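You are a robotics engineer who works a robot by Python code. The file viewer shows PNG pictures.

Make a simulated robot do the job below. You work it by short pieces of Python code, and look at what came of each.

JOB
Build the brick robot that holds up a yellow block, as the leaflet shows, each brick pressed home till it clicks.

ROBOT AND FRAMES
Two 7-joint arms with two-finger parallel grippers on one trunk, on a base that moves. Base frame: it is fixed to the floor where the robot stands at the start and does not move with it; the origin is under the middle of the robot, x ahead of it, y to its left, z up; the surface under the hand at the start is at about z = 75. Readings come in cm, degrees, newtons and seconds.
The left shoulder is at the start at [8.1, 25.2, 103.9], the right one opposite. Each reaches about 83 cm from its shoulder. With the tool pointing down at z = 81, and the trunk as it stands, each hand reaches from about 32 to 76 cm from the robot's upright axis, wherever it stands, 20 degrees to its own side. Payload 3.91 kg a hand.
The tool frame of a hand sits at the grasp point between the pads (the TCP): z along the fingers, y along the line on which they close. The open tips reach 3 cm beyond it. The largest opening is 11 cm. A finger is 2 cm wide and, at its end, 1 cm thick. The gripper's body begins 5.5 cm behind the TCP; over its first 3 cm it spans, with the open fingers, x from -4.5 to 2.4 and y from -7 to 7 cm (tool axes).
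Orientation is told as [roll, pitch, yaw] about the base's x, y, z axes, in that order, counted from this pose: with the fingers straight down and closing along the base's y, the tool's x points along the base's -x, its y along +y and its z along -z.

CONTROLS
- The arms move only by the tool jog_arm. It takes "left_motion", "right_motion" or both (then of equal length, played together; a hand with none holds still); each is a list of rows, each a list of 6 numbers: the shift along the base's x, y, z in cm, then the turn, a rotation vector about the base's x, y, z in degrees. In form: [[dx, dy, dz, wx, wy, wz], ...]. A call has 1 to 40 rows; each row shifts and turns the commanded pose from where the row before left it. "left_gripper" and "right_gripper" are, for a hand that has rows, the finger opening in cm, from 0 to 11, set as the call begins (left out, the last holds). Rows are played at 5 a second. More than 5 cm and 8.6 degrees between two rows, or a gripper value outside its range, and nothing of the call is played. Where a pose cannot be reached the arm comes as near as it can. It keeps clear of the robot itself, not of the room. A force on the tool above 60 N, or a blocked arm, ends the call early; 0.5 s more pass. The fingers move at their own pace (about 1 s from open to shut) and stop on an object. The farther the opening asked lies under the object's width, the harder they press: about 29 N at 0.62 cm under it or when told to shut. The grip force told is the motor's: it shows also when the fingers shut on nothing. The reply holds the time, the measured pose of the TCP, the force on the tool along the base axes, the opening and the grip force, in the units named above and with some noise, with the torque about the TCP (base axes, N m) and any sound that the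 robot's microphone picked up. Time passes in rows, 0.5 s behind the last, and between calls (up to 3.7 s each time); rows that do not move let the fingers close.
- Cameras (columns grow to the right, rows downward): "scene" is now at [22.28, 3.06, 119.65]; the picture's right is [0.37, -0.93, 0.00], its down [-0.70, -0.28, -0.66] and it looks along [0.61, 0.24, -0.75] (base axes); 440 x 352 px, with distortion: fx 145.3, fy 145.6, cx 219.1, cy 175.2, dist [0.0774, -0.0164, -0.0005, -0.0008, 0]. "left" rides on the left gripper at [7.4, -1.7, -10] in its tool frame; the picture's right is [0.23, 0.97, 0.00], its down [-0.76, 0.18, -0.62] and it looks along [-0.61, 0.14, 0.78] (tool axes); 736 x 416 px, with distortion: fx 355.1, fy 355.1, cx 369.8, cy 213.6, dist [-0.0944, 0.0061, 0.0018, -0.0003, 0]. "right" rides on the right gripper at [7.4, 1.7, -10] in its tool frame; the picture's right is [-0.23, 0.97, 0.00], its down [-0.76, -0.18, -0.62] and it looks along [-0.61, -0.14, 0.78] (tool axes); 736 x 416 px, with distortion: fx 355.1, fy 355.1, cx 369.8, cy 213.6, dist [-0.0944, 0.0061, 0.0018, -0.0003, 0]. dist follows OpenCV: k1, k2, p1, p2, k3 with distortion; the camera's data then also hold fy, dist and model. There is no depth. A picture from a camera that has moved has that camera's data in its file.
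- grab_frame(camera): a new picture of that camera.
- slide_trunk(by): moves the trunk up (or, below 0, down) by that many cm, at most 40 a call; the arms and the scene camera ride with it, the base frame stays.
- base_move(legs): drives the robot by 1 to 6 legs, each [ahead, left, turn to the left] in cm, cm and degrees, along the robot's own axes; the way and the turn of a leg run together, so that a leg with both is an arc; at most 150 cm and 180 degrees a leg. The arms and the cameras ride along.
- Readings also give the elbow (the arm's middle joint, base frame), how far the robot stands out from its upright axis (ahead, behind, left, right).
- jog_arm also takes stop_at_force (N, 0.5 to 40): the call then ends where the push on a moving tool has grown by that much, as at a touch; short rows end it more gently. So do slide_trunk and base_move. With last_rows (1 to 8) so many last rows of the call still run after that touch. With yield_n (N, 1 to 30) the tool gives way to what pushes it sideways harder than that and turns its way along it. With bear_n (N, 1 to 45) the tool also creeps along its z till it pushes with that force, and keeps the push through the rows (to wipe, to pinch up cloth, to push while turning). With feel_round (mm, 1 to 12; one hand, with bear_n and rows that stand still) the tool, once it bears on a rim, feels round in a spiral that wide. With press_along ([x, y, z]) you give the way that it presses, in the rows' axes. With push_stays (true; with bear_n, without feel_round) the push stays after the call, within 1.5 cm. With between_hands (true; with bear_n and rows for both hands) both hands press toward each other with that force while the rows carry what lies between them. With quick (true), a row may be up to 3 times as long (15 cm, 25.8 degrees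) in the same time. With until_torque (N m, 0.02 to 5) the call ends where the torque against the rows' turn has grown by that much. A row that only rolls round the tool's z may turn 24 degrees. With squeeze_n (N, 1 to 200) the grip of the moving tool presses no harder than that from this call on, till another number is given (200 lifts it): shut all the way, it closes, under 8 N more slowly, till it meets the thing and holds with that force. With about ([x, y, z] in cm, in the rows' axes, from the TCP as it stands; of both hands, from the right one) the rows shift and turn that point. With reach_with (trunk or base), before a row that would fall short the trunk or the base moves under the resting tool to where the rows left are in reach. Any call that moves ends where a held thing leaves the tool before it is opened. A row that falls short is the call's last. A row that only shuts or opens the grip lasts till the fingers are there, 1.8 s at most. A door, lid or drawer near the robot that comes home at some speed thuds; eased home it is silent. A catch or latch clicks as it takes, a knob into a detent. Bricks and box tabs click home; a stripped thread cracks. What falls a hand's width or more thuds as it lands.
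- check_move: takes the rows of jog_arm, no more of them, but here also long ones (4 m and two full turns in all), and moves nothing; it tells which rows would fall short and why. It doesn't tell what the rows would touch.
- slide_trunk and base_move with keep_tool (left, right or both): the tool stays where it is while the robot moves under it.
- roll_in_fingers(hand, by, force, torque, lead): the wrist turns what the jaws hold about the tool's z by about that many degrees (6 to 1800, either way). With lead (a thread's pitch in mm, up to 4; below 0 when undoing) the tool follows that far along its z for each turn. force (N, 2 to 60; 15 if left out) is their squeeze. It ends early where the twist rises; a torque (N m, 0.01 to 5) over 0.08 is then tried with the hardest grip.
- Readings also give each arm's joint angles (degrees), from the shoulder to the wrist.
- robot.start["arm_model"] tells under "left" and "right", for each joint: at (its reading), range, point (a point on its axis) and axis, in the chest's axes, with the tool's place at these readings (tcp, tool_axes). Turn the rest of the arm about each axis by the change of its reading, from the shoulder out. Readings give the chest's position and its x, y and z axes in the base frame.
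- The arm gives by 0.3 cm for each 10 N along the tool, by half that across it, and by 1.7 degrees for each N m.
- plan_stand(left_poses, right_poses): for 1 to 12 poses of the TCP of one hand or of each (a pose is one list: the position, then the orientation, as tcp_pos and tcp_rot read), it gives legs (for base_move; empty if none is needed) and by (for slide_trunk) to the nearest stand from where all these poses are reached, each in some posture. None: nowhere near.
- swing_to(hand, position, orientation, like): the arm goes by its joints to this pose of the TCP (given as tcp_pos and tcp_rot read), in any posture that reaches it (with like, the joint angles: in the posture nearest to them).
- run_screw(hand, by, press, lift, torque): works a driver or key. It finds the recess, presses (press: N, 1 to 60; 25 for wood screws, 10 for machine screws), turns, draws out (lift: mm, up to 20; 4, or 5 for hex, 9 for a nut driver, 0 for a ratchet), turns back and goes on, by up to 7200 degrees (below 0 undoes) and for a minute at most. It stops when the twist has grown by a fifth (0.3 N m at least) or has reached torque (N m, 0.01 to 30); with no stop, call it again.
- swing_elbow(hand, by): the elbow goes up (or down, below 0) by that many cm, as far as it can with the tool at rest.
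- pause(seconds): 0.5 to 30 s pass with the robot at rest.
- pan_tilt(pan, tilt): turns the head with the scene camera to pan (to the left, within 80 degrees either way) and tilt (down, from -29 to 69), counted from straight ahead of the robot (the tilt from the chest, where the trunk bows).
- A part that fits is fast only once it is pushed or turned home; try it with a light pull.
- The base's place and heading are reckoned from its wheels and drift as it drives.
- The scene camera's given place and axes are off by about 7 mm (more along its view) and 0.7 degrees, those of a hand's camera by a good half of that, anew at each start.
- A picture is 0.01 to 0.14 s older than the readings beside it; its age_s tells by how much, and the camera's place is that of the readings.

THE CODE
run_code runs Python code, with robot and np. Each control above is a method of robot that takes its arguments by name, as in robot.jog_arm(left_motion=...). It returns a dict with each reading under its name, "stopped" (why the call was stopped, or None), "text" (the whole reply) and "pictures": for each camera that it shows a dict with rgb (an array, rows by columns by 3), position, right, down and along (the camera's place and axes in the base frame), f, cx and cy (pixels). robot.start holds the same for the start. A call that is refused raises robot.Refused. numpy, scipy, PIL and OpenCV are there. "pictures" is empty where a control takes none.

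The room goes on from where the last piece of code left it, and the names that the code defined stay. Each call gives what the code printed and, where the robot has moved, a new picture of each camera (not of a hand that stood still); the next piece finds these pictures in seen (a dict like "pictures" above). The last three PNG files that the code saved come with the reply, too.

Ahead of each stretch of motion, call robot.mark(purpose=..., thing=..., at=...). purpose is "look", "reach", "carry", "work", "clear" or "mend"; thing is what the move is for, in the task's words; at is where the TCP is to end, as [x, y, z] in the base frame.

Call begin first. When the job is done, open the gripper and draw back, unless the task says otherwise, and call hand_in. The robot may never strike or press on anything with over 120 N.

Request:
begin()

```text
The code runs in /workdir/runs/start0.
time: 0.0
left_tcp_pos: [41.87, 42.7, 106.47]
left_tcp_rot: [0.0, 0.0, 0.0]
left_ft_force: [-0.1, 1.0, -0.2]
left_torque: [-0.03, 0.0, 0.05]
left_finger_gap: 11.0
left_grip_force: 0.0
left_joint angles: [21.3, 116.4, 31.7, 104.9, 119.8, -99.0, 27.6]
left_elbow: [13.91, 54.24, 119.48]
right_tcp_pos: [49.81, -2.54, 109.5]
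right_tcp_rot: [0.0, 0.0, 0.0]
right_ft_force: [-0.2, 0.4, 0.1]
right_torque: [-0.01, 0.0, 0.0]
right_finger_gap: 11.0
right_grip_force: 0.0
right_joint angles: [142.9, 10.6, -73.0, 78.2, -74.3, 113.2, -106.3]
right_elbow: [39.07, -28.38, 115.82]
trunk travel left (down, up): [-30.0, 21.4]
robot x, y, heading: [0.07, 0.51, 0.2]
stands out: [54.4, 31.6, 62.1, 35.8]
chest position: [6.44, 0.02, 105.04]
chest axes: [[0.8328, 0.0, -0.5536], [0.0, 1.0, 0.0], [0.5536, 0.0, 0.8328]]
head pan, tilt: [21.5, 48.8]
at 0 s; pictures: scene, right, left
```

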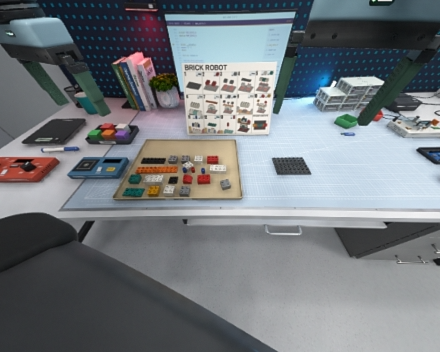

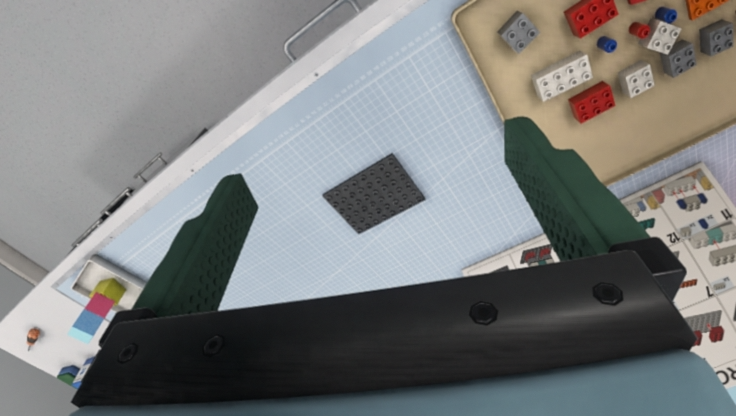

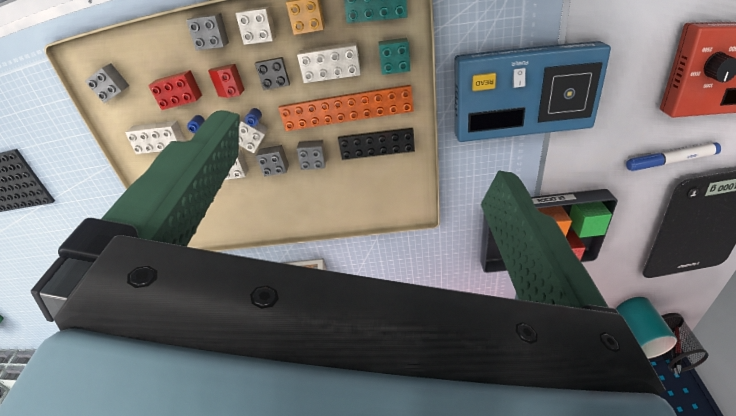

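```python
import cv2, numpy as np, json
from PIL import Image
print(robot.start.keys())
for k,v in robot.start.items():
    if k not in ('pictures','text'): print(k, v)
for c,p in robot.start['pictures'].items():
    print(c,{k:(v if k!='rgb' else v.shape) for k,v in p.items()})
def save(img,name,scale=1):
    im=Image.fromarray(img)
    if scale!=1: im=im.resize((int(im.width*scale),int(im.height*scale)),Image.LANCZOS)
    im.save(name)
P=robot.start['pictures']
save(P['scene']['rgb'],'scene0.png',3)
save(P['scene']['rgb'][50:145,170:290],'leaf0.png',10)
```

```text
dict_keys(['stopped', 'text', 'time', 'left_tcp_pos', 'left_tcp_rot', 'left_ft_force', 'left_torque', 'left_finger_gap', 'left_grip_force', 'left_joint angles', 'left_elbow', 'right_tcp_pos', 'right_tcp_rot', 'right_ft_force', 'right_torque', 'right_finger_gap', 'right_grip_force', 'right_joint angles', 'right_elbow', 'trunk travel left (down, up)', 'robot x, y, heading', 'stands out', 'chest position', 'chest axes', 'head pan, tilt', 'pictures', 'arm_model'])
stopped None
time 0.0
left_tcp_pos [41.87, 42.7, 106.47]
left_tcp_rot [0.0, 0.0, 0.0]
left_ft_force [-0.1, 1.0, -0.2]
left_torque [-0.03, 0.0, 0.05]
left_finger_gap 11.0
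left_grip_force 0.0
left_joint angles [21.3, 116.4, 31.7, 104.9, 119.8, -99.0, 27.6]
left_elbow [13.91, 54.24, 119.48]
right_tcp_pos [49.81, -2.54, 109.5]
right_tcp_rot [0.0, 0.0, 0.0]
right_ft_force [-0.2, 0.4, 0.1]
right_torque [-0.01, 0.0, 0.0]
right_finger_gap 11.0
right_grip_force 0.0
right_joint angles [142.9, 10.6, -73.0, 78.2, -74.3, 113.2, -106.3]
right_elbow [39.07, -28.38, 115.82]
trunk travel left (down, up) [-30.0, 21.4]
robot x, y, heading [0.07, 0.51, 0.2]
stands out [54.4, 31.6, 62.1, 35.8]
chest position [6.44, 0.02, 105.04]
chest axes [[0.8328, 0.0, -0.5536], [0.0, 1.0, 0.0], [0.5536, 0.0, 0.8328]]
head pan, tilt [21.5, 48.8]
arm_model {'left': {'at': [21.27, 116.45, 31.7, 104.89, 119.85, -99.0, 27.58], 'range': [[-66.0, 170.0], [-23.0, 147.0], [-147.0, 147.0], [2.0, 144.0], [-164.0, 164.0], [-115.0, 115.0], [-172.0, 172.0]], 'point': [[2.0, 18.2, 0.0], [2.0, 25.2, 0.0], [0.39, 34.14, 4.14], [-1.51, 54.29, 16.06], [4.82, 52.22, 23.88], [18.25, 42.69, 36.74], [21.3, 42.69, 32.16]], 'axis': [[0.0, -1.0, 0.0], [0.9319, 0.0, 0.3627], [0.1615, -0.8953, -0.4151], [0.766, 0.379, -0.5193], [-0.6428, 0.4563, -0.6153], [-0.3845, -0.8869, -0.256], [-0.5538, -0.0002, 0.8326]], 'slides': [False, False, False, False, False, False, False], 'tcp': [28.77, 42.7, 20.92], 'tool_axes': [[-0.8326, -0.0012, -0.5538], [-0.0011, 1.0, -0.0005], [0.5538, 0.0002, -0.8326]]}, 'right': {'at': [142.93, 10.63, -73.02, 78.17, -74.28, 113.15, -106.31], 'range': [[-66.0, 170.0], [-23.0, 147.0], [-147.0, 147.0], [2.0, 144.0], [-164.0, 164.0], [-115.0, 115.0], [-172.0, 172.0]], 'point': [[2.0, -18.2, 0.0], [2.0, -25.2, 0.0], [7.92, -27.04, 7.83], [21.34, -28.52, 27.05], [23.13, -20.97, 33.78], [23.08, -2.54, 43.62], [26.13, -2.53, 39.04]], 'axis': [[0.0, -1.0, 0.0], [0.7979, 0.0, -0.6028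], [0.5925, -0.1844, 0.7842], [-0.7955, -0.287, 0.5336], [-0.0026, 0.8822, 0.4708], [-0.7988, 0.2814, -0.5317], [0.5541, 0.0001, -0.8324]], 'slides': [False, False, False, False, False, False, False], 'tcp': [33.61, -2.53, 27.8], 'tool_axes': [[-0.8324, 0.0006, -0.5541], [0.0004, 1.0, 0.0004], [0.5541, 0.0001, -0.8324]]}}
scene {'position': array([ 22.28,   3.06, 119.65]), 'right': array([ 0.367 , -0.9302,  0.    ]), 'down': array([-0.7003, -0.2763, -0.6582]), 'along': array([ 0.6122,  0.2416, -0.7529]), 'f': 145.3, 'cx': 219.1, 'cy': 175.2, 'fy': 145.6, 'dist': array([ 0.0774, -0.0164, -0.0005, -0.0008,  0.    ]), 'model': 'radial', 'age_s': 0.04, 'rgb': (352, 440, 3)}
right {'position': array([ 42.38,  -0.81, 119.54]), 'right': array([ 2.286e-01,  9.735e-01, -2.000e-04]), 'down': array([ 0.7602, -0.1784,  0.6247]), 'along': array([ 0.6082, -0.143 , -0.7809]), 'f': 355.1, 'cx': 369.8, 'cy': 213.6, 'fy': 355.1, 'dist': array([-0.0944,  0.0061,  0.0018, -0.0003,  0.    ]), 'model': 'radial', 'age_s': 0.025, 'rgb': (416, 736, 3)}
left {'position': array([ 34.5 ,  40.79, 116.42]), 'right': array([-2.284e-01,  9.736e-01, -6.000e-04]), 'down': array([0.7613, 0.179 , 0.6232]), 'along': array([ 0.6069,  0.1419, -0.7821]), 'f': 355.1, 'cx': 369.8, 'cy': 213.6, 'fy': 355.1, 'dist': array([-0.0944,  0.0061,  0.0018, -0.0003,  0.    ]), 'model': 'radial', 'age_s': 0.043, 'rgb': (416, 736, 3)}
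at 0 s; pictures: scene0.png, leaf0.png
```

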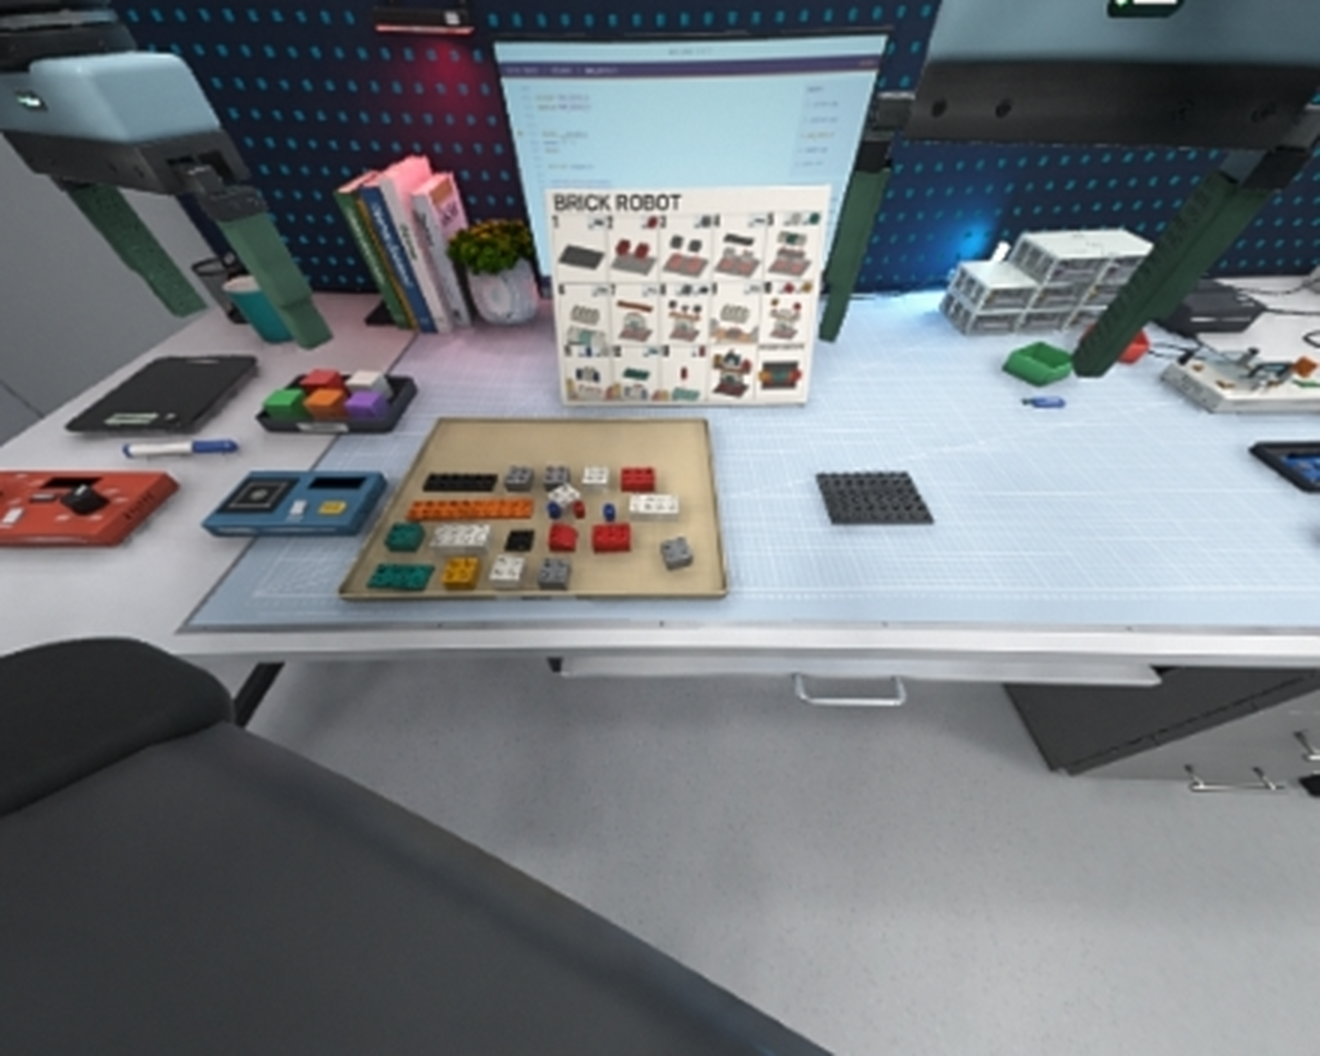

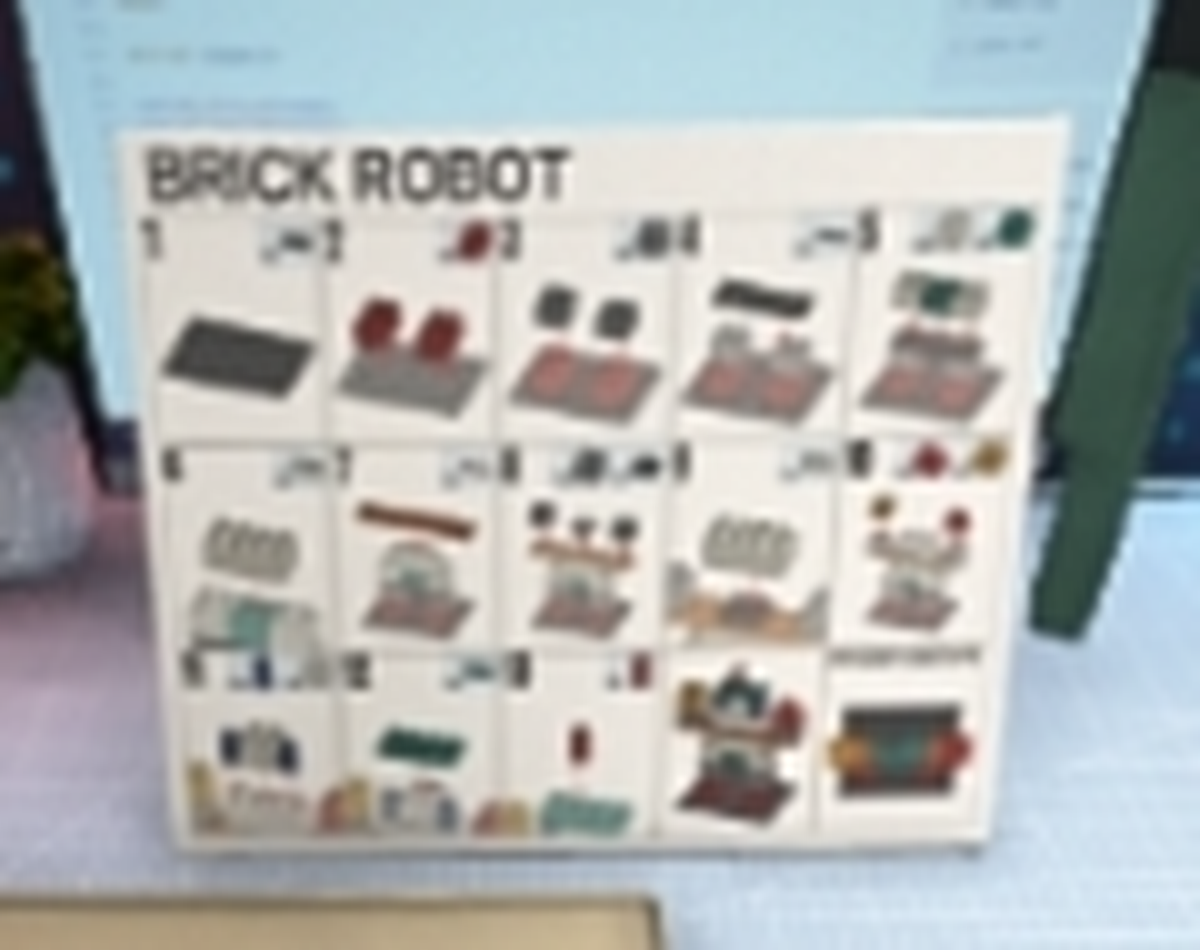

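```python
from scipy.spatial.transform import Rotation as Rot
from scipy.optimize import least_squares
def Kd(p):
    return np.array([[p['f'],0,p['cx']],[0,p.get('fy',p['f']),p['cy']],[0,0,1.]]), np.array(p['dist'],float)
def Rc(p):
    R=np.stack([p['right'],p['down'],p['along']],1).astype(float)
    U,_,Vt=np.linalg.svd(R); return U@Vt
def ray(p,uv):
    K,d=Kd(p); uv=np.array(uv,float).reshape(-1,1,2)
    n=cv2.undistortPointsIter(uv,K,d,None,None,(cv2.TERM_CRITERIA_COUNT|cv2.TERM_CRITERIA_EPS,50,1e-9)).reshape(-1,2)
    v=np.c_[n,np.ones(len(n))]@Rc(p).T
    return v/np.linalg.norm(v,axis=1)[:,None]
def hit(p,uv,z):
    v=ray(p,uv); o=np.array(p['position'],float)
    return o+v*((z-o[2])/v[:,2])[:,None]
def proj(p,X):
    K,d=Kd(p); X=np.array(X,float).reshape(-1,3)
    Xc=(X-np.array(p['position']))@Rc(p)
    return cv2.projectPoints(Xc,np.zeros(3),np.zeros(3),K,d)[0].reshape(-1,2)
def tri(ps,uvs):
    A=np.zeros((3,3));b=np.zeros(3)
    for p,uv in zip(ps,uvs):
        v=ray(p,uv)[0];M=np.eye(3)-np.outer(v,v);A+=M;b+=M@np.array(p['position'])
    return np.linalg.solve(A,b)
np.set_printoptions(precision=2,suppress=True,linewidth=160)
S=P['scene']
print('leaf bottom',hit(S,[(187.5,135),(269,134.5)],75))
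print('leaf top rays',ray(S,[(182,63),(277,62)]))
print('tray',hit(S,[(114,199),(242,199),(236,140),(146,140)],75.5))
print('plate',hit(S,[(272,158),(301.5,157.5),(311,174),(277,174.5)],75.5))
print('desk edge',hit(S,[(100,218),(200,217),(400,216)],75))
print('plate R',hit(P['right'],[(323,196),(392,153),(425,198),(360,233)],75.5))
print('leaf R',hit(P['right'],[(463,268),(705,164)],75))
save(P['right']['rgb'][::-1,::-1],'r0.png',2)
save(P['left']['rgb'][::-1,::-1],'l0.png',2)
```

```text
leaf bottom [[78.75 43.38 75.  ]
 [94.91  3.26 75.  ]]
leaf top rays [[ 0.82  0.53 -0.21]
 [ 0.98  0.07 -0.2 ]]
tray [[34.93 46.7  75.5 ]
 [50.81  5.65 75.5 ]
 [83.39 17.94 75.5 ]
 [66.42 59.55 75.5 ]]
plate [[ 76.25  -0.95  75.5 ]
 [ 81.11 -12.76  75.5 ]
 [ 72.12 -16.42  75.5 ]
 [ 67.04  -4.23  75.5 ]]
desk edge [[ 28.38  45.52  75.  ]
 [ 39.6   16.55  75.  ]
 [ 63.54 -40.84  75.  ]]
plate R [[ 71.68 -15.06  75.5 ]
 [ 66.79  -3.35  75.5 ]
 [ 75.62   0.1   75.5 ]
 [ 80.32 -11.4   75.5 ]]
leaf R [[93.52  4.86 75.  ]
 [79.27 45.09 75.  ]]
at 0 s; pictures: r0.png, l0.png
```

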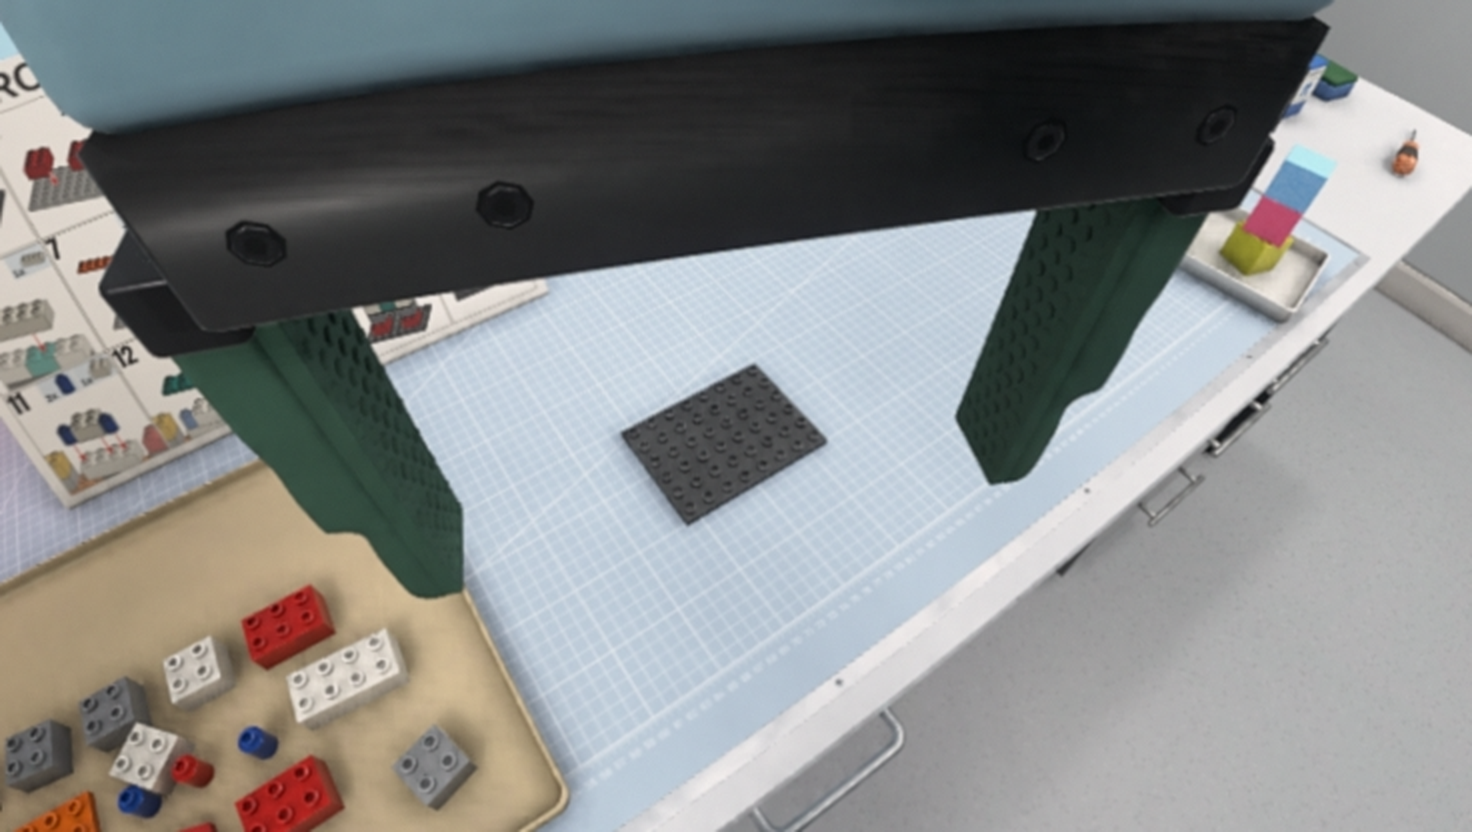

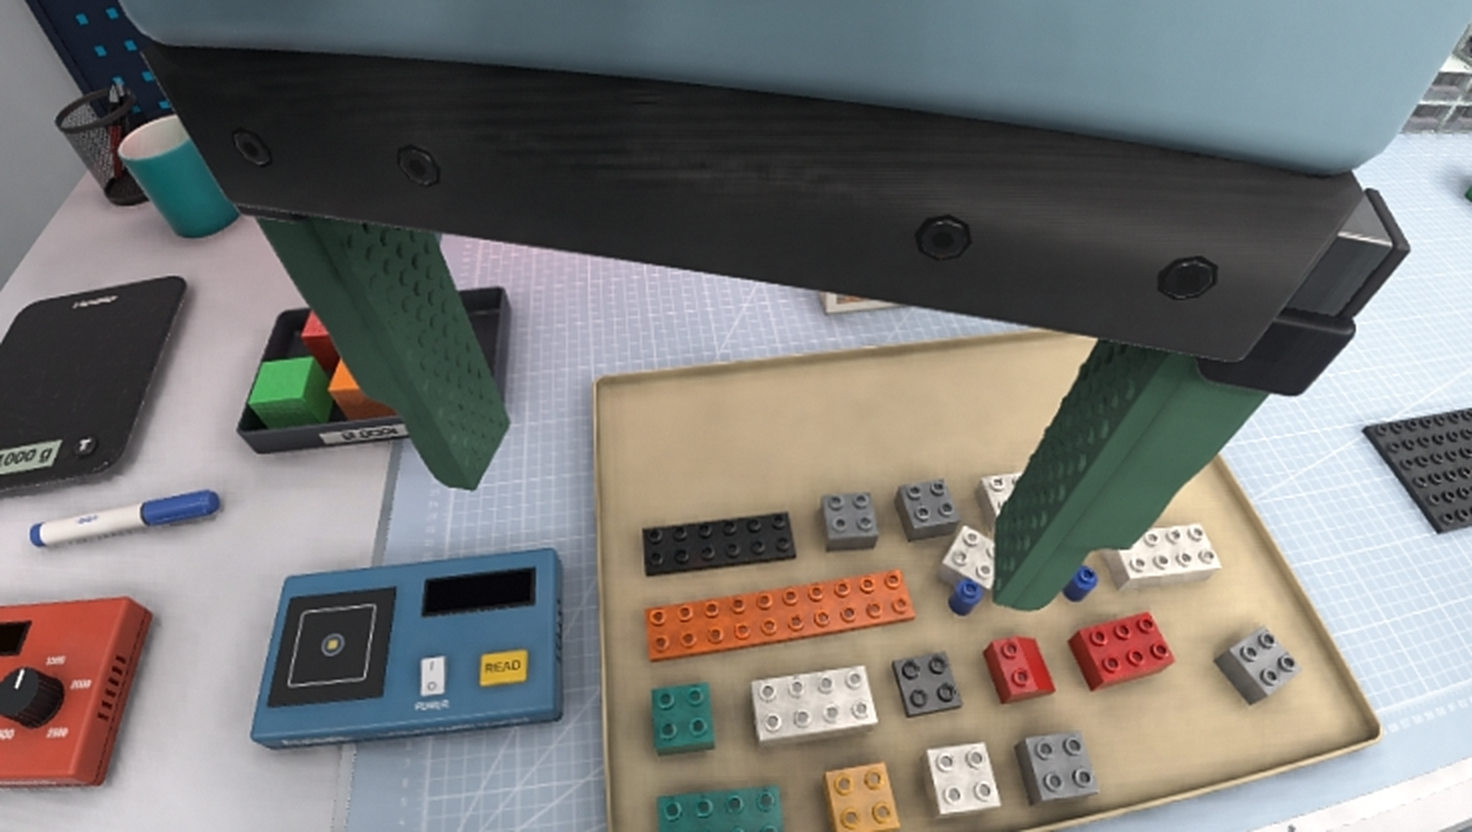

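```python
TH=np.radians(22.0)
def toD(X):
    X=np.array(X,float).reshape(-1,3);c,s=np.cos(TH),np.sin(TH)
    return np.c_[X[:,0]*c+X[:,1]*s,-X[:,0]*s+X[:,1]*c,X[:,2]]
def toB(X):
    X=np.array(X,float).reshape(-1,3);c,s=np.cos(TH),np.sin(TH)
    return np.c_[X[:,0]*c-X[:,1]*s,X[:,0]*s+X[:,1]*c,X[:,2]]
print('dark edge on floor',hit(S,[(80,243),(150,280),(220,318),(275,350)],0), hit(S,[(80,243),(150,280),(220,318),(275,350)],25))
print('cabinet',toD(hit(S,[(353,257),(439,250)],0)))
print('drawer',toD(hit(S,[(187,224),(385,228)],68)), toD(hit(S,[(283,234)],66)))
print('desk edge',toD(hit(S,[(100,218),(200,217),(400,216)],75)))
print('plate',toD(hit(P['right'],[(323,196),(392,153),(425,198),(360,233)],75.6)))
print('tray',toD(hit(S,[(114,199),(242,199),(236,140),(146,140)],76)))
L=P['left']
def un(uv): return [(735.5-u/2,415.5-v/2) for u,v in uv]
print('bricks',toD(hit(L,un([(718,540),(780,610),(682,712),(812,700),(1262,660),(860,797),(1168,548)]),77)))
print('leaf',toD(hit(S,[(187.5,135),(269,134.5)],75)))
for uv in [(182,63),(277,62)]:
    v=toD(ray(S,[uv]))[0];o=toD(S['position'])[0]
    print([o+v*t for t in (80,85,90)])
# arm model
am=robot.start['arm_model']
for h in ('left','right'):
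    pts=np.array(am[h]['point']);print(h,np.linalg.norm(pts[3]-pts[1]),np.linalg.norm(pts[5]-pts[3]),np.linalg.norm(np.array(am[h]['tcp'])-pts[5]))
lp=[list(toB([65.5,-34.4,79])[0])+[0,0,22],list(toB([65.5,-34.4,95])[0])+[0,0,22],list(toB([66,24,78])[0])+[0,0,22],list(toB([52,24,78])[0])+[0,0,22]]
rp=[list(toB([65.5,-42,85])[0])+[0,0,22]]
print(robot.plan_stand(left_poses=lp,right_poses=rp))
```

```text
dark edge on floor [[ 19.33 113.1    0.  ]
 [ 18.6   50.07   0.  ]
 [ 19.     1.15   0.  ]
 [ 19.12 -29.22   0.  ]] [[ 19.95  90.11  25.  ]
 [ 19.37  40.25  25.  ]
 [ 19.69   1.55  25.  ]
 [ 19.78 -22.47  25.  ]]
cabinet [[  49.16 -100.16    0.  ]
 [  54.47 -162.33    0.  ]]
drawer [[ 43.64   5.92  68.  ]
 [ 42.63 -62.21  68.  ]] [[ 40.74 -28.44  66.  ]]
desk edge [[ 43.36  31.57  75.  ]
 [ 42.91   0.51  75.  ]
 [ 43.62 -61.67  75.  ]]
plate [[ 60.77 -40.76  75.6 ]
 [ 60.62 -28.11  75.6 ]
 [ 70.08 -28.21  75.6 ]
 [ 70.13 -40.61  75.6 ]]
tray [[ 49.56  29.81  76.  ]
 [ 48.92 -13.7   76.  ]
 [ 83.33 -14.51  76.  ]
 [ 83.19  29.92  76.  ]]
bricks [[67.8  22.53 77.  ]
 [62.73 19.62 77.  ]
 [57.84 25.91 77.  ]
 [57.39 18.9  77.  ]
 [54.61 -7.61 77.  ]
 [52.21 17.54 77.  ]
 [62.49 -5.48 77.  ]]
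leaf [[ 89.27  10.72  75.  ]
 [ 89.22 -32.54  75.  ]]
[array([ 98.6 ,   9.3 , 102.84]), array([103.4 ,  10.23, 101.79]), array([108.2 ,  11.15, 100.74])]
[array([ 96.37, -29.54, 103.44]), array([101.03, -31.04, 102.43]), array([105.69, -32.54, 101.42])]
left 33.41364691260144 30.86551473732457 18.998497308997887
right 33.41796672450315 30.863455736517903 19.004036413351766
{'stopped': None, 'text': 'legs: [[30.0, -15.0, 0.0]]\nby: 0.0', 'legs': [[30.0, -15.0, 0.0]], 'by': 0.0, 'pictures': {}}
at 0 s; pictures: scene
```

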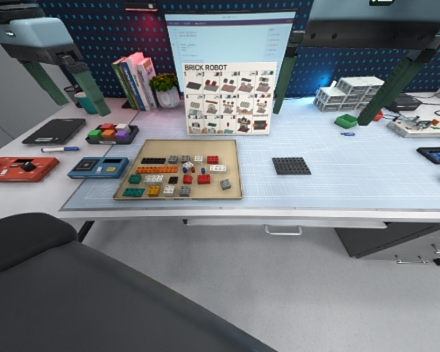

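```python
LOG=[]
def brief(r,hands=('left','right')):
    s=f"t={r.get('time')} stopped={r.get('stopped')}"
    for h in hands:
        if h+'_tcp_pos' in r:
            s+=f"\n {h}: D{toD(r[h+'_tcp_pos'])[0]} rot{r[h+'_tcp_rot']} F{r[h+'_ft_force']} T{r[h+'_torque']} gap {r[h+'_finger_gap']} grip {r[h+'_grip_force']} q{r[h+'_joint angles']}"
    print(s)
robot.mark(purpose='reach',thing='the bricks on the tray and the base plate',at=list(toB([56,16.5,106.5])[0]))
r=robot.base_move(legs=[[18.7,-23.4,21.8]])
print(r['text'])
last=r
```

```text
time: 3.0
left_tcp_pos: [45.93, 36.08, 106.4]
left_tcp_rot: [0.0, -0.1, 22.1]
left_ft_force: [-0.1, -0.6, 0.4]
left_torque: [0.0, 0.0, 0.02]
left_finger_gap: 11.0
left_grip_force: 0.0
left_joint angles: [21.3, 116.4, 31.7, 104.9, 119.8, -99.0, 27.6]
left_elbow: [15.83, 36.23, 119.01]
right_tcp_pos: [70.13, -2.78, 109.56]
right_tcp_rot: [0.0, 0.0, 22.1]
right_ft_force: [0.2, 0.0, 0.8]
right_torque: [0.01, 0.01, -0.02]
right_finger_gap: 11.0
right_grip_force: 0.0
right_joint angles: [142.9, 10.6, -73.0, 78.2, -74.3, 113.2, -106.3]
right_elbow: [70.01, -30.93, 115.57]
trunk travel left (down, up): [-30.0, 21.4]
robot x, y, heading: [23.13, -18.93, 22.3]
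stands out: [54.4, 31.5, 62.0, 35.9]
chest position: [28.96, -17.06, 104.88]
chest axes: [[0.7712, 0.3141, -0.5538], [-0.3771, 0.9262, 0.0002], [0.513, 0.2086, 0.8327]]
head pan, tilt: [21.5, 48.8]
at 3 s; pictures: scene, right, left
```

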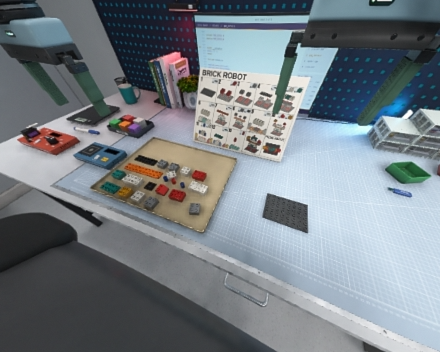

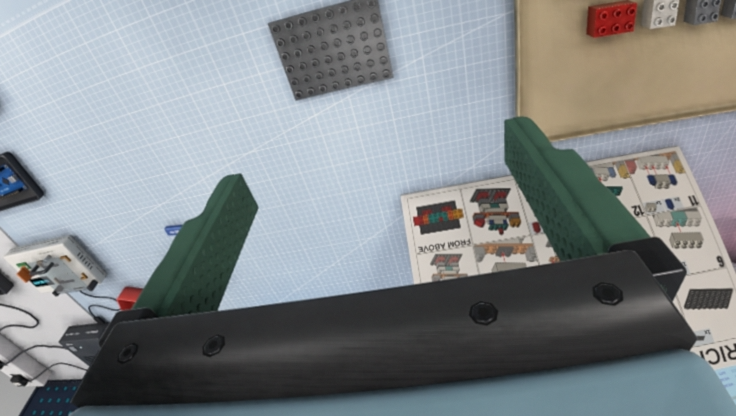

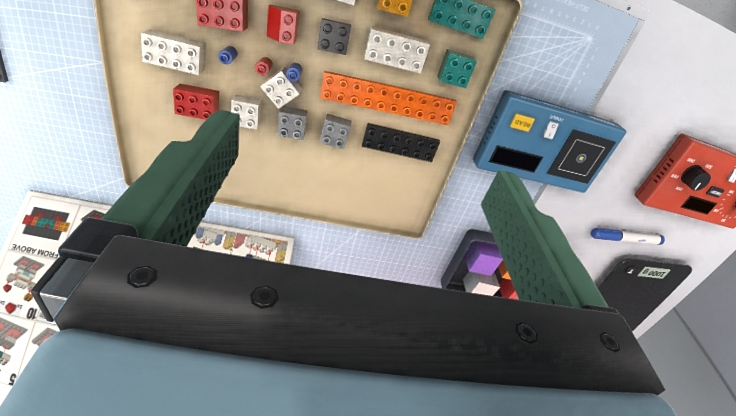

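```python
R0=np.diag([-1.,1,-1])
RD=Rot.from_euler('z',TH).as_matrix()
def Rtool(rpy): return Rot.from_euler('xyz',rpy,degrees=True).as_matrix()@R0   # base frame
def RtD(r=0,p=0,y=0): return Rot.from_euler('xyz',[r,p,y],degrees=True).as_matrix()@R0  # desk frame
def poseD(r,h):
    return toD(r[h+'_tcp_pos'])[0], RD.T@Rtool(r[h+'_tcp_rot'])
def rpyD(R): return Rot.from_matrix(R@R0).as_euler('xyz',degrees=True)
PICS=[]
def keep(r,tag,cams=None):
    out={}
    for c,p in r['pictures'].items():
        if cams and c not in cams: continue
        q=dict(p);q['cam']=c;q['tag']=tag
        q['position']=toD(p['position'])[0]
        for k in('right','down','along'): q[k]=toD(p[k])[0]
        PICS.append(q);q['id']=len(PICS)-1;out[c]=q
    return out
from scipy.spatial.transform import Slerp
from scipy.interpolate import PchipInterpolator
def path_rows(p0,Ra,way,vmax=4.0,wmax=7.5,n=None,ease=True):
    """way: list of (posD,RD); smooth path through them -> rows in base axes"""
    ps=[np.array(p0,float)]+[np.array(w[0],float) for w in way]
    Rs=[Ra]
    for w in way: Rs.append(Rs[-1] if w[1] is None else w[1])
    rots=Rot.from_matrix(np.array(Rs))
    seg=[max(np.linalg.norm(ps[i+1]-ps[i])/vmax,np.degrees((rots[i+1]*rots[i].inv()).magnitude())/wmax,1e-3) for i in range(len(ps)-1)]
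    T=np.r_[0,np.cumsum(seg)]
    f=PchipInterpolator(T,np.array(ps)) if len(ps)>2 else (lambda t: ps[0]+np.outer(t/T[-1],ps[1]-ps[0]))
    sl=Slerp(T,rots)
    N=n or max(1,int(np.ceil(T[-1]*(1.2 if ease else 1)-1e-6)))
    while True:
        s=np.linspace(0,1,N+1)
        if ease and N>2: s=0.6*s+0.4*(0.5-0.5*np.cos(np.pi*s))
        t=np.clip(s*T[-1],0,T[-1]);Pp=f(t);Rr=sl(t)
        rows=[np.r_[RD@(Pp[i+1]-Pp[i]),RD@np.degrees((Rr[i+1]*Rr[i].inv()).as_rotvec())] for i in range(N)]
        rows=np.array(rows)
        if n or (np.linalg.norm(rows[:,:3],axis=1).max()<4.9 and np.linalg.norm(rows[:,3:],axis=1).max()<8.5): break
        N+=1
    return rows.tolist()
V=keep(last,'stand')
S1=V['scene']
save(S1['rgb'][60:180,170:330],'s1.png',7)
S0=keep(robot.start,'start')
print(hit(V['right'],[(401,196),(680,148)],75))
print(hit(V['right'],[(268,23),(379,-5),(394,78),(297,99)],75.6))
print(hit(V['left'],[(294,237),(26,191)],75))
```

```text
Traceback (most recent call last):
  File "code5", line 42, in <module>
    S1=V['scene']
       ~^^^^^^^^^
KeyError: 'scene'
at 3 s; pictures: none, as the robot has not moved
```

```python
print(last['pictures'].keys(), seen.keys())
def grab(c,tag=''):
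    r=robot.grab_frame(camera=c)
    return keep(r,tag)[c]
V={c:grab(c,'stand') for c in('scene','left','right')}
S1=V['scene']
save(S1['rgb'][60:180,170:330],'s1.png',7)
S0=keep(robot.start,'start')
print(hit(V['right'],[(401,196),(680,148)],75))
print(hit(V['right'],[(268,23),(379,-5),(394,78),(297,99)],75.6))
print(hit(V['left'],[(294,237),(26,191)],75))
r=robot.grab_frame(camera='left');print(r.keys(),r['text'])
```

```text
dict_keys([]) dict_keys(['scene', 'right', 'left'])
[[ 89.05 -29.72  75.  ]
 [ 89.48  13.37  75.  ]]
[[ 61.18 -40.11  75.6 ]
 [ 61.36 -27.23  75.6 ]
 [ 70.78 -27.39  75.6 ]
 [ 70.57 -39.91  75.6 ]]
[[ 88.21  11.45  75.  ]
 [ 88.62 -31.54  75.  ]]
dict_keys(['stopped', 'text', 'taken', 'pictures']) taken
at 3 s; pictures: s1.png
```

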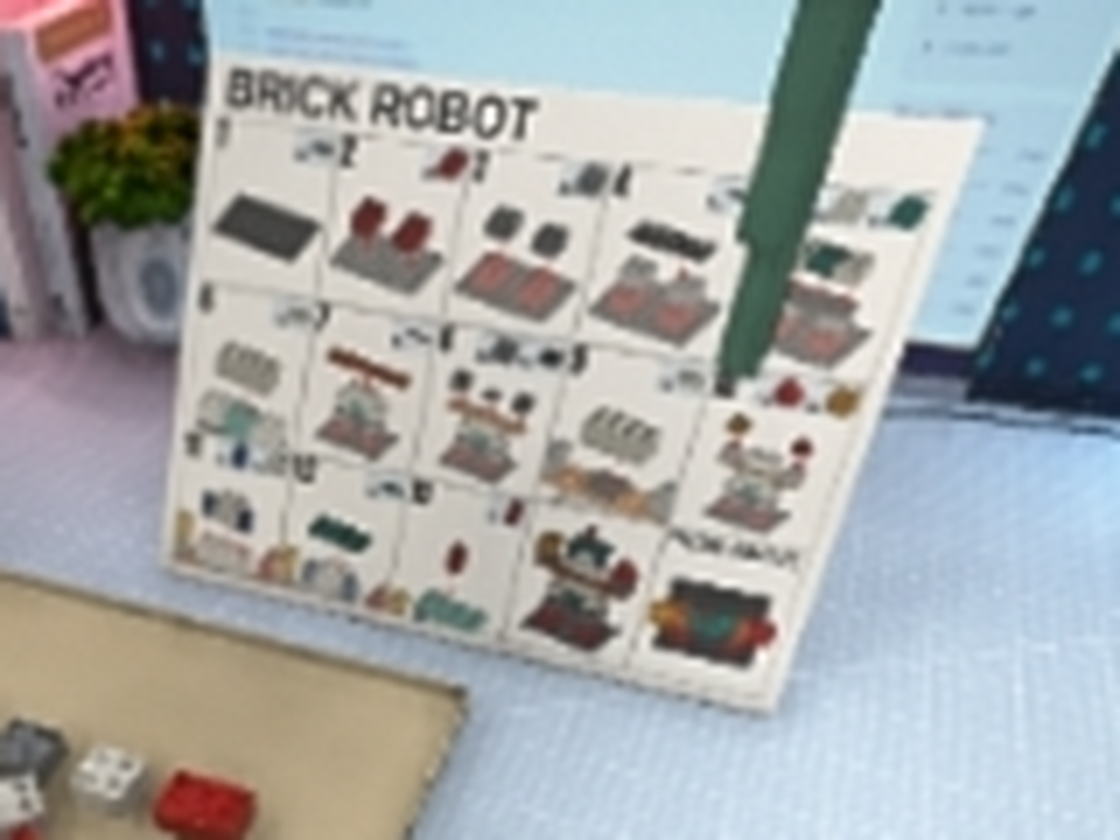

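```python
TLc=tri([S0['scene'],S1],[(181.6,62.7),(199.8,67.1)]);TRc=tri([S0['scene'],S1],[(276.8,61.4),(310,76.6)])
BLc=tri([S0['scene'],S1],[(187,135),(192.8,141.2)]);BRc=tri([S0['scene'],S1],[(268.6,134),(280.3,161.2)])
print(TLc,TRc,BLc,BRc)
CAM={'left':dict(t=np.array([7.4,-1.7,-10.]),R=None),'right':dict(t=np.array([7.4,1.7,-10.]),R=None)}
for h in CAM:
    p,R=poseD(last,h);q=V[h]
    CAM[h]['R']=R.T@Rc(q);print(h,R.T@(q['position']-p));print(CAM[h]['R'])
def vcam(h,p,R):
    q=dict(V[h]);q['position']=p+R@CAM[h]['t'];M=R@CAM[h]['R'];q['right'],q['down'],q['along']=M.T;return q
def leafpt(a,b): # a 0..1 left->right, b 0..1 top->bottom
    return (1-b)*((1-a)*TLc+a*TRc)+b*((1-a)*BLc+a*BRc)
def simview(poses,name):
    ims=[]
    for p,R in poses:
        q=vcam('left',np.array(p,float),R);im=V['left']['rgb'].copy()
        for a in np.linspace(0.02,0.98,6):
            uv=proj(q,[leafpt(a,b) for b in np.linspace(0.12,0.98,10)]);cv2.polylines(im,[uv.astype(np.int32)],False,(255,0,0),2)
        for b in np.linspace(0.12,0.98,4):
            uv=proj(q,[leafpt(a,b) for a in np.linspace(0.02,0.98,10)]);cv2.polylines(im,[uv.astype(np.int32)],False,(255,0,0),2)
        ims.append(im[::-1,::-1])
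    save(np.vstack(ims),name)
cands=[([79,-6,101],RtD(0,-55,-8)),([80,-10,93],RtD(0,-50,-8)),([79,-8,86],RtD(0,-42,-8))]
simview(cands,'sim.png')
p0,Ra=poseD(last,'left')
rows=path_rows(p0,Ra,cands[:1]);print(len(rows));print(robot.check_move(left_motion=rows)['text'])
```

```text
[ 99.09   9.55 102.94] [ 97.83 -29.79 103.61] [86.91 10.43 76.68] [ 86.   -30.64  77.93]
left [  7.41  -1.81 -10.13]
[[ 0.23 -0.76 -0.61]
 [ 0.97  0.18  0.14]
 [-0.   -0.62  0.78]]
right [ 7.3   1.63 -9.96]
[[-0.23 -0.76 -0.61]
 [ 0.97 -0.18 -0.14]
 [-0.   -0.62  0.78]]
10
every row is in reach
at 3 s; pictures: scene, sim.png
```

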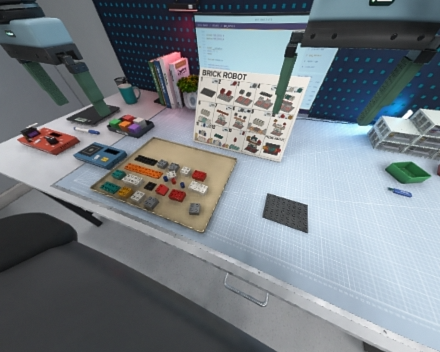

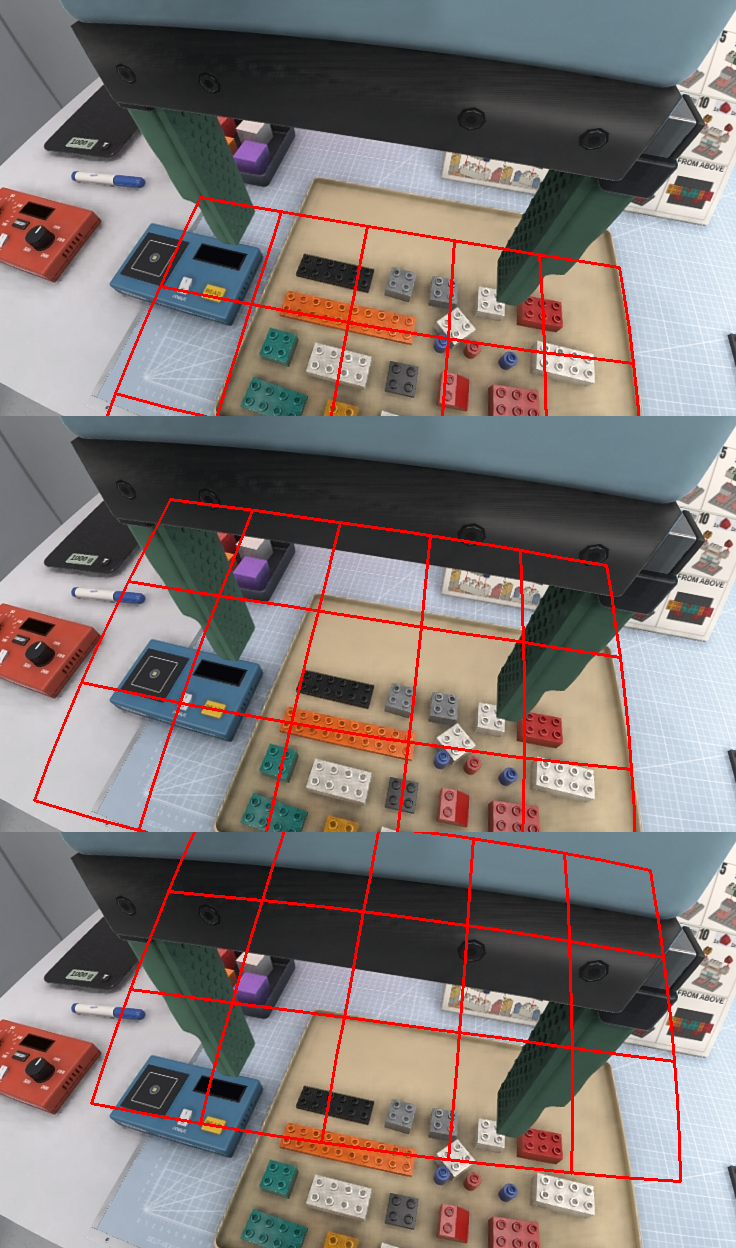

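```python
STATE={}
def upd(r):
    global last
    last=r; LOG.append(r); return r
def go(h,way,grip=None,vmax=4.0,wmax=7.5,n=None,ease=True,check=True,quiet=False,**kw):
    p0,Ra=poseD(last,h)
    rows=path_rows(p0,Ra,way,vmax,wmax,n,ease)
    if check:
        t=robot.check_move(**{h+'_motion':rows})['text']
        if 'every row is in reach' not in t:
            print('CHECK:',t); raise RuntimeError('not in reach')
    a={h+'_motion':rows}
    if grip is not None: a[h+'_gripper']=grip
    r=upd(robot.jog_arm(**a,**kw))
    if not quiet: brief(r,[h])
    extra(r)
    return r
def extra(r):
    known=('time','left_','right_','trunk travel','robot x','stands out','chest','head pan')
    for l in r['text'].split('\n'):
        if not l.startswith(known): print('  >>',l)
def mark(purpose,thing,atD): robot.mark(purpose=purpose,thing=thing,at=[round(float(x),2) for x in toB(atD)[0]])
def up(q,name,scale=2): save(q['rgb'][::-1,::-1],name,scale)
mark('look','the leaflet',[86,-9,100])
go('left',[([86,-9,100],RtD(0,-55,-8))])
LF1=grab('left','leaf1');up(LF1,'lf1.png')
```

```text
t=6.0 stopped=None
 left: D[ 85.99  -9.   100.01] rot[-0.2, -54.9, 14.2] F[0.4, -0.2, -0.3] T[-0.01, -0.01, -0.02] gap 11.0 grip 0.0 q[-31.0, 146.4, 65.1, 90.9, 61.1, -46.2, 67.4]
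  >> left joints allow a turn about the tool's z of: [240.0, -120.0]
at 6 s; pictures: scene, left, lf1.png
```

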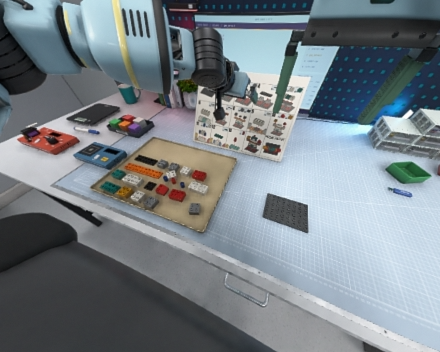

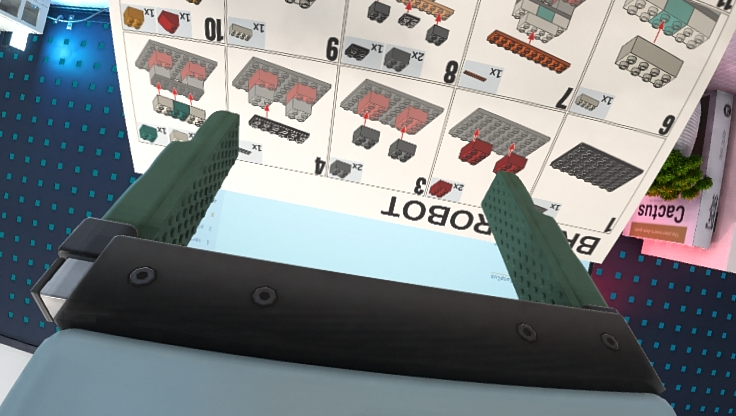

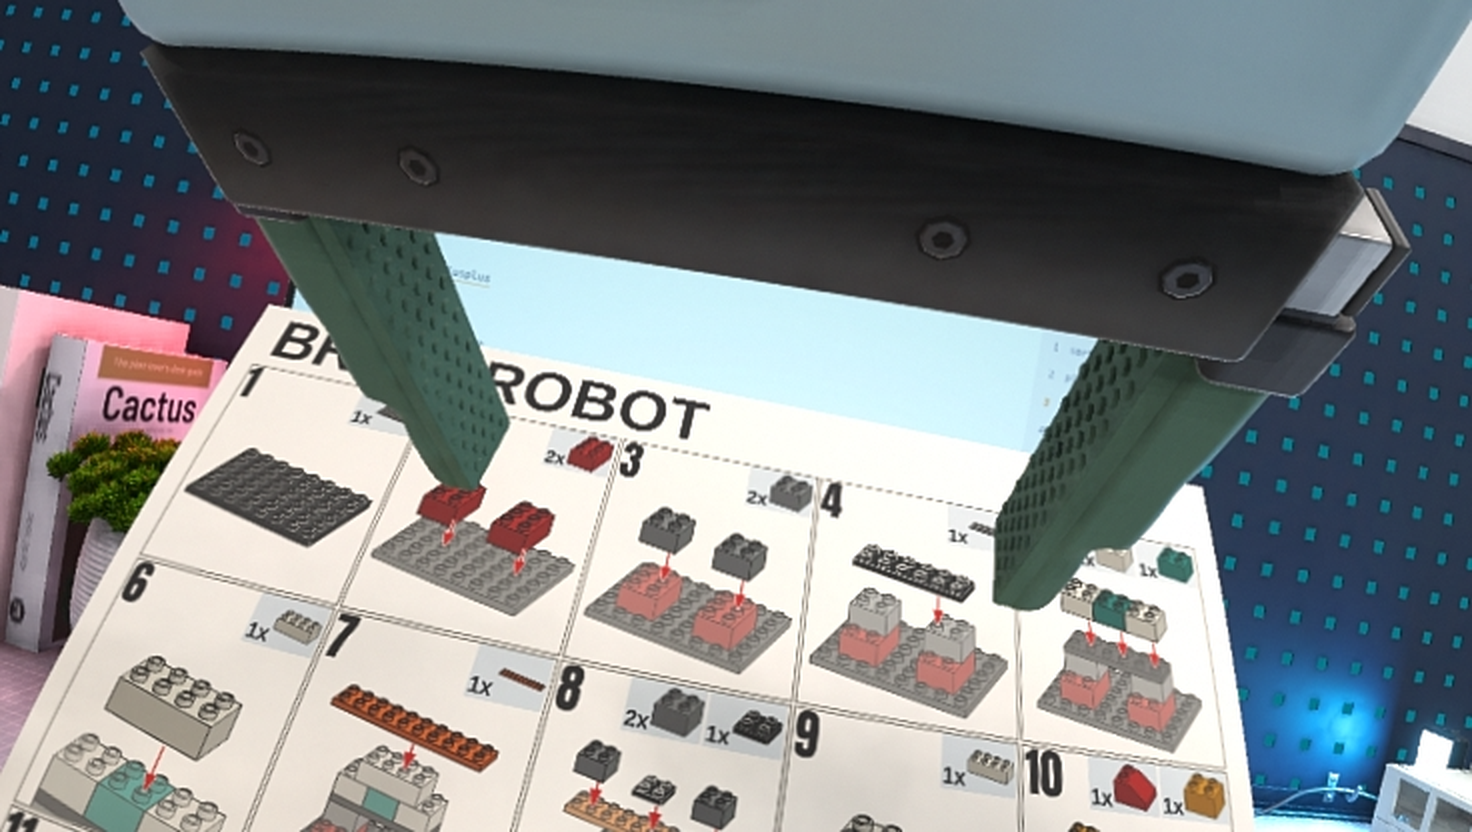

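```python
def grabavg(c,tag='',n=4):
    qs=[keep(robot.grab_frame(camera=c),tag)[c] for _ in range(n)]
    del PICS[-n:]
    q=dict(qs[0]);q['rgb']=np.mean([x['rgb'].astype(float) for x in qs],0).round().astype(np.uint8)
    q['spread']=np.std([x['position'] for x in qs],0)
    for k in('position','right','down','along'): q[k]=np.mean([x[k] for x in qs],0)
    PICS.append(q);q['id']=len(PICS)-1
    return q
LF1=grabavg('left','leaf1',6);print(LF1['spread'])
def cropup(q,box,name,scale):
    im=q['rgb'][::-1,::-1];x0,y0,x1,y1=box
    save(np.ascontiguousarray(im[y0:y1,x0:x1]),name,scale)
cropup(LF1,(80,200,300,320),'a.png',7)
cropup(LF1,(280,220,420,350),'b.png',9)
cropup(LF1,(395,250,620,390),'c.png',7)
```

```text
[0. 0. 0.]
at 6 s; pictures: a.png, b.png, c.png
```

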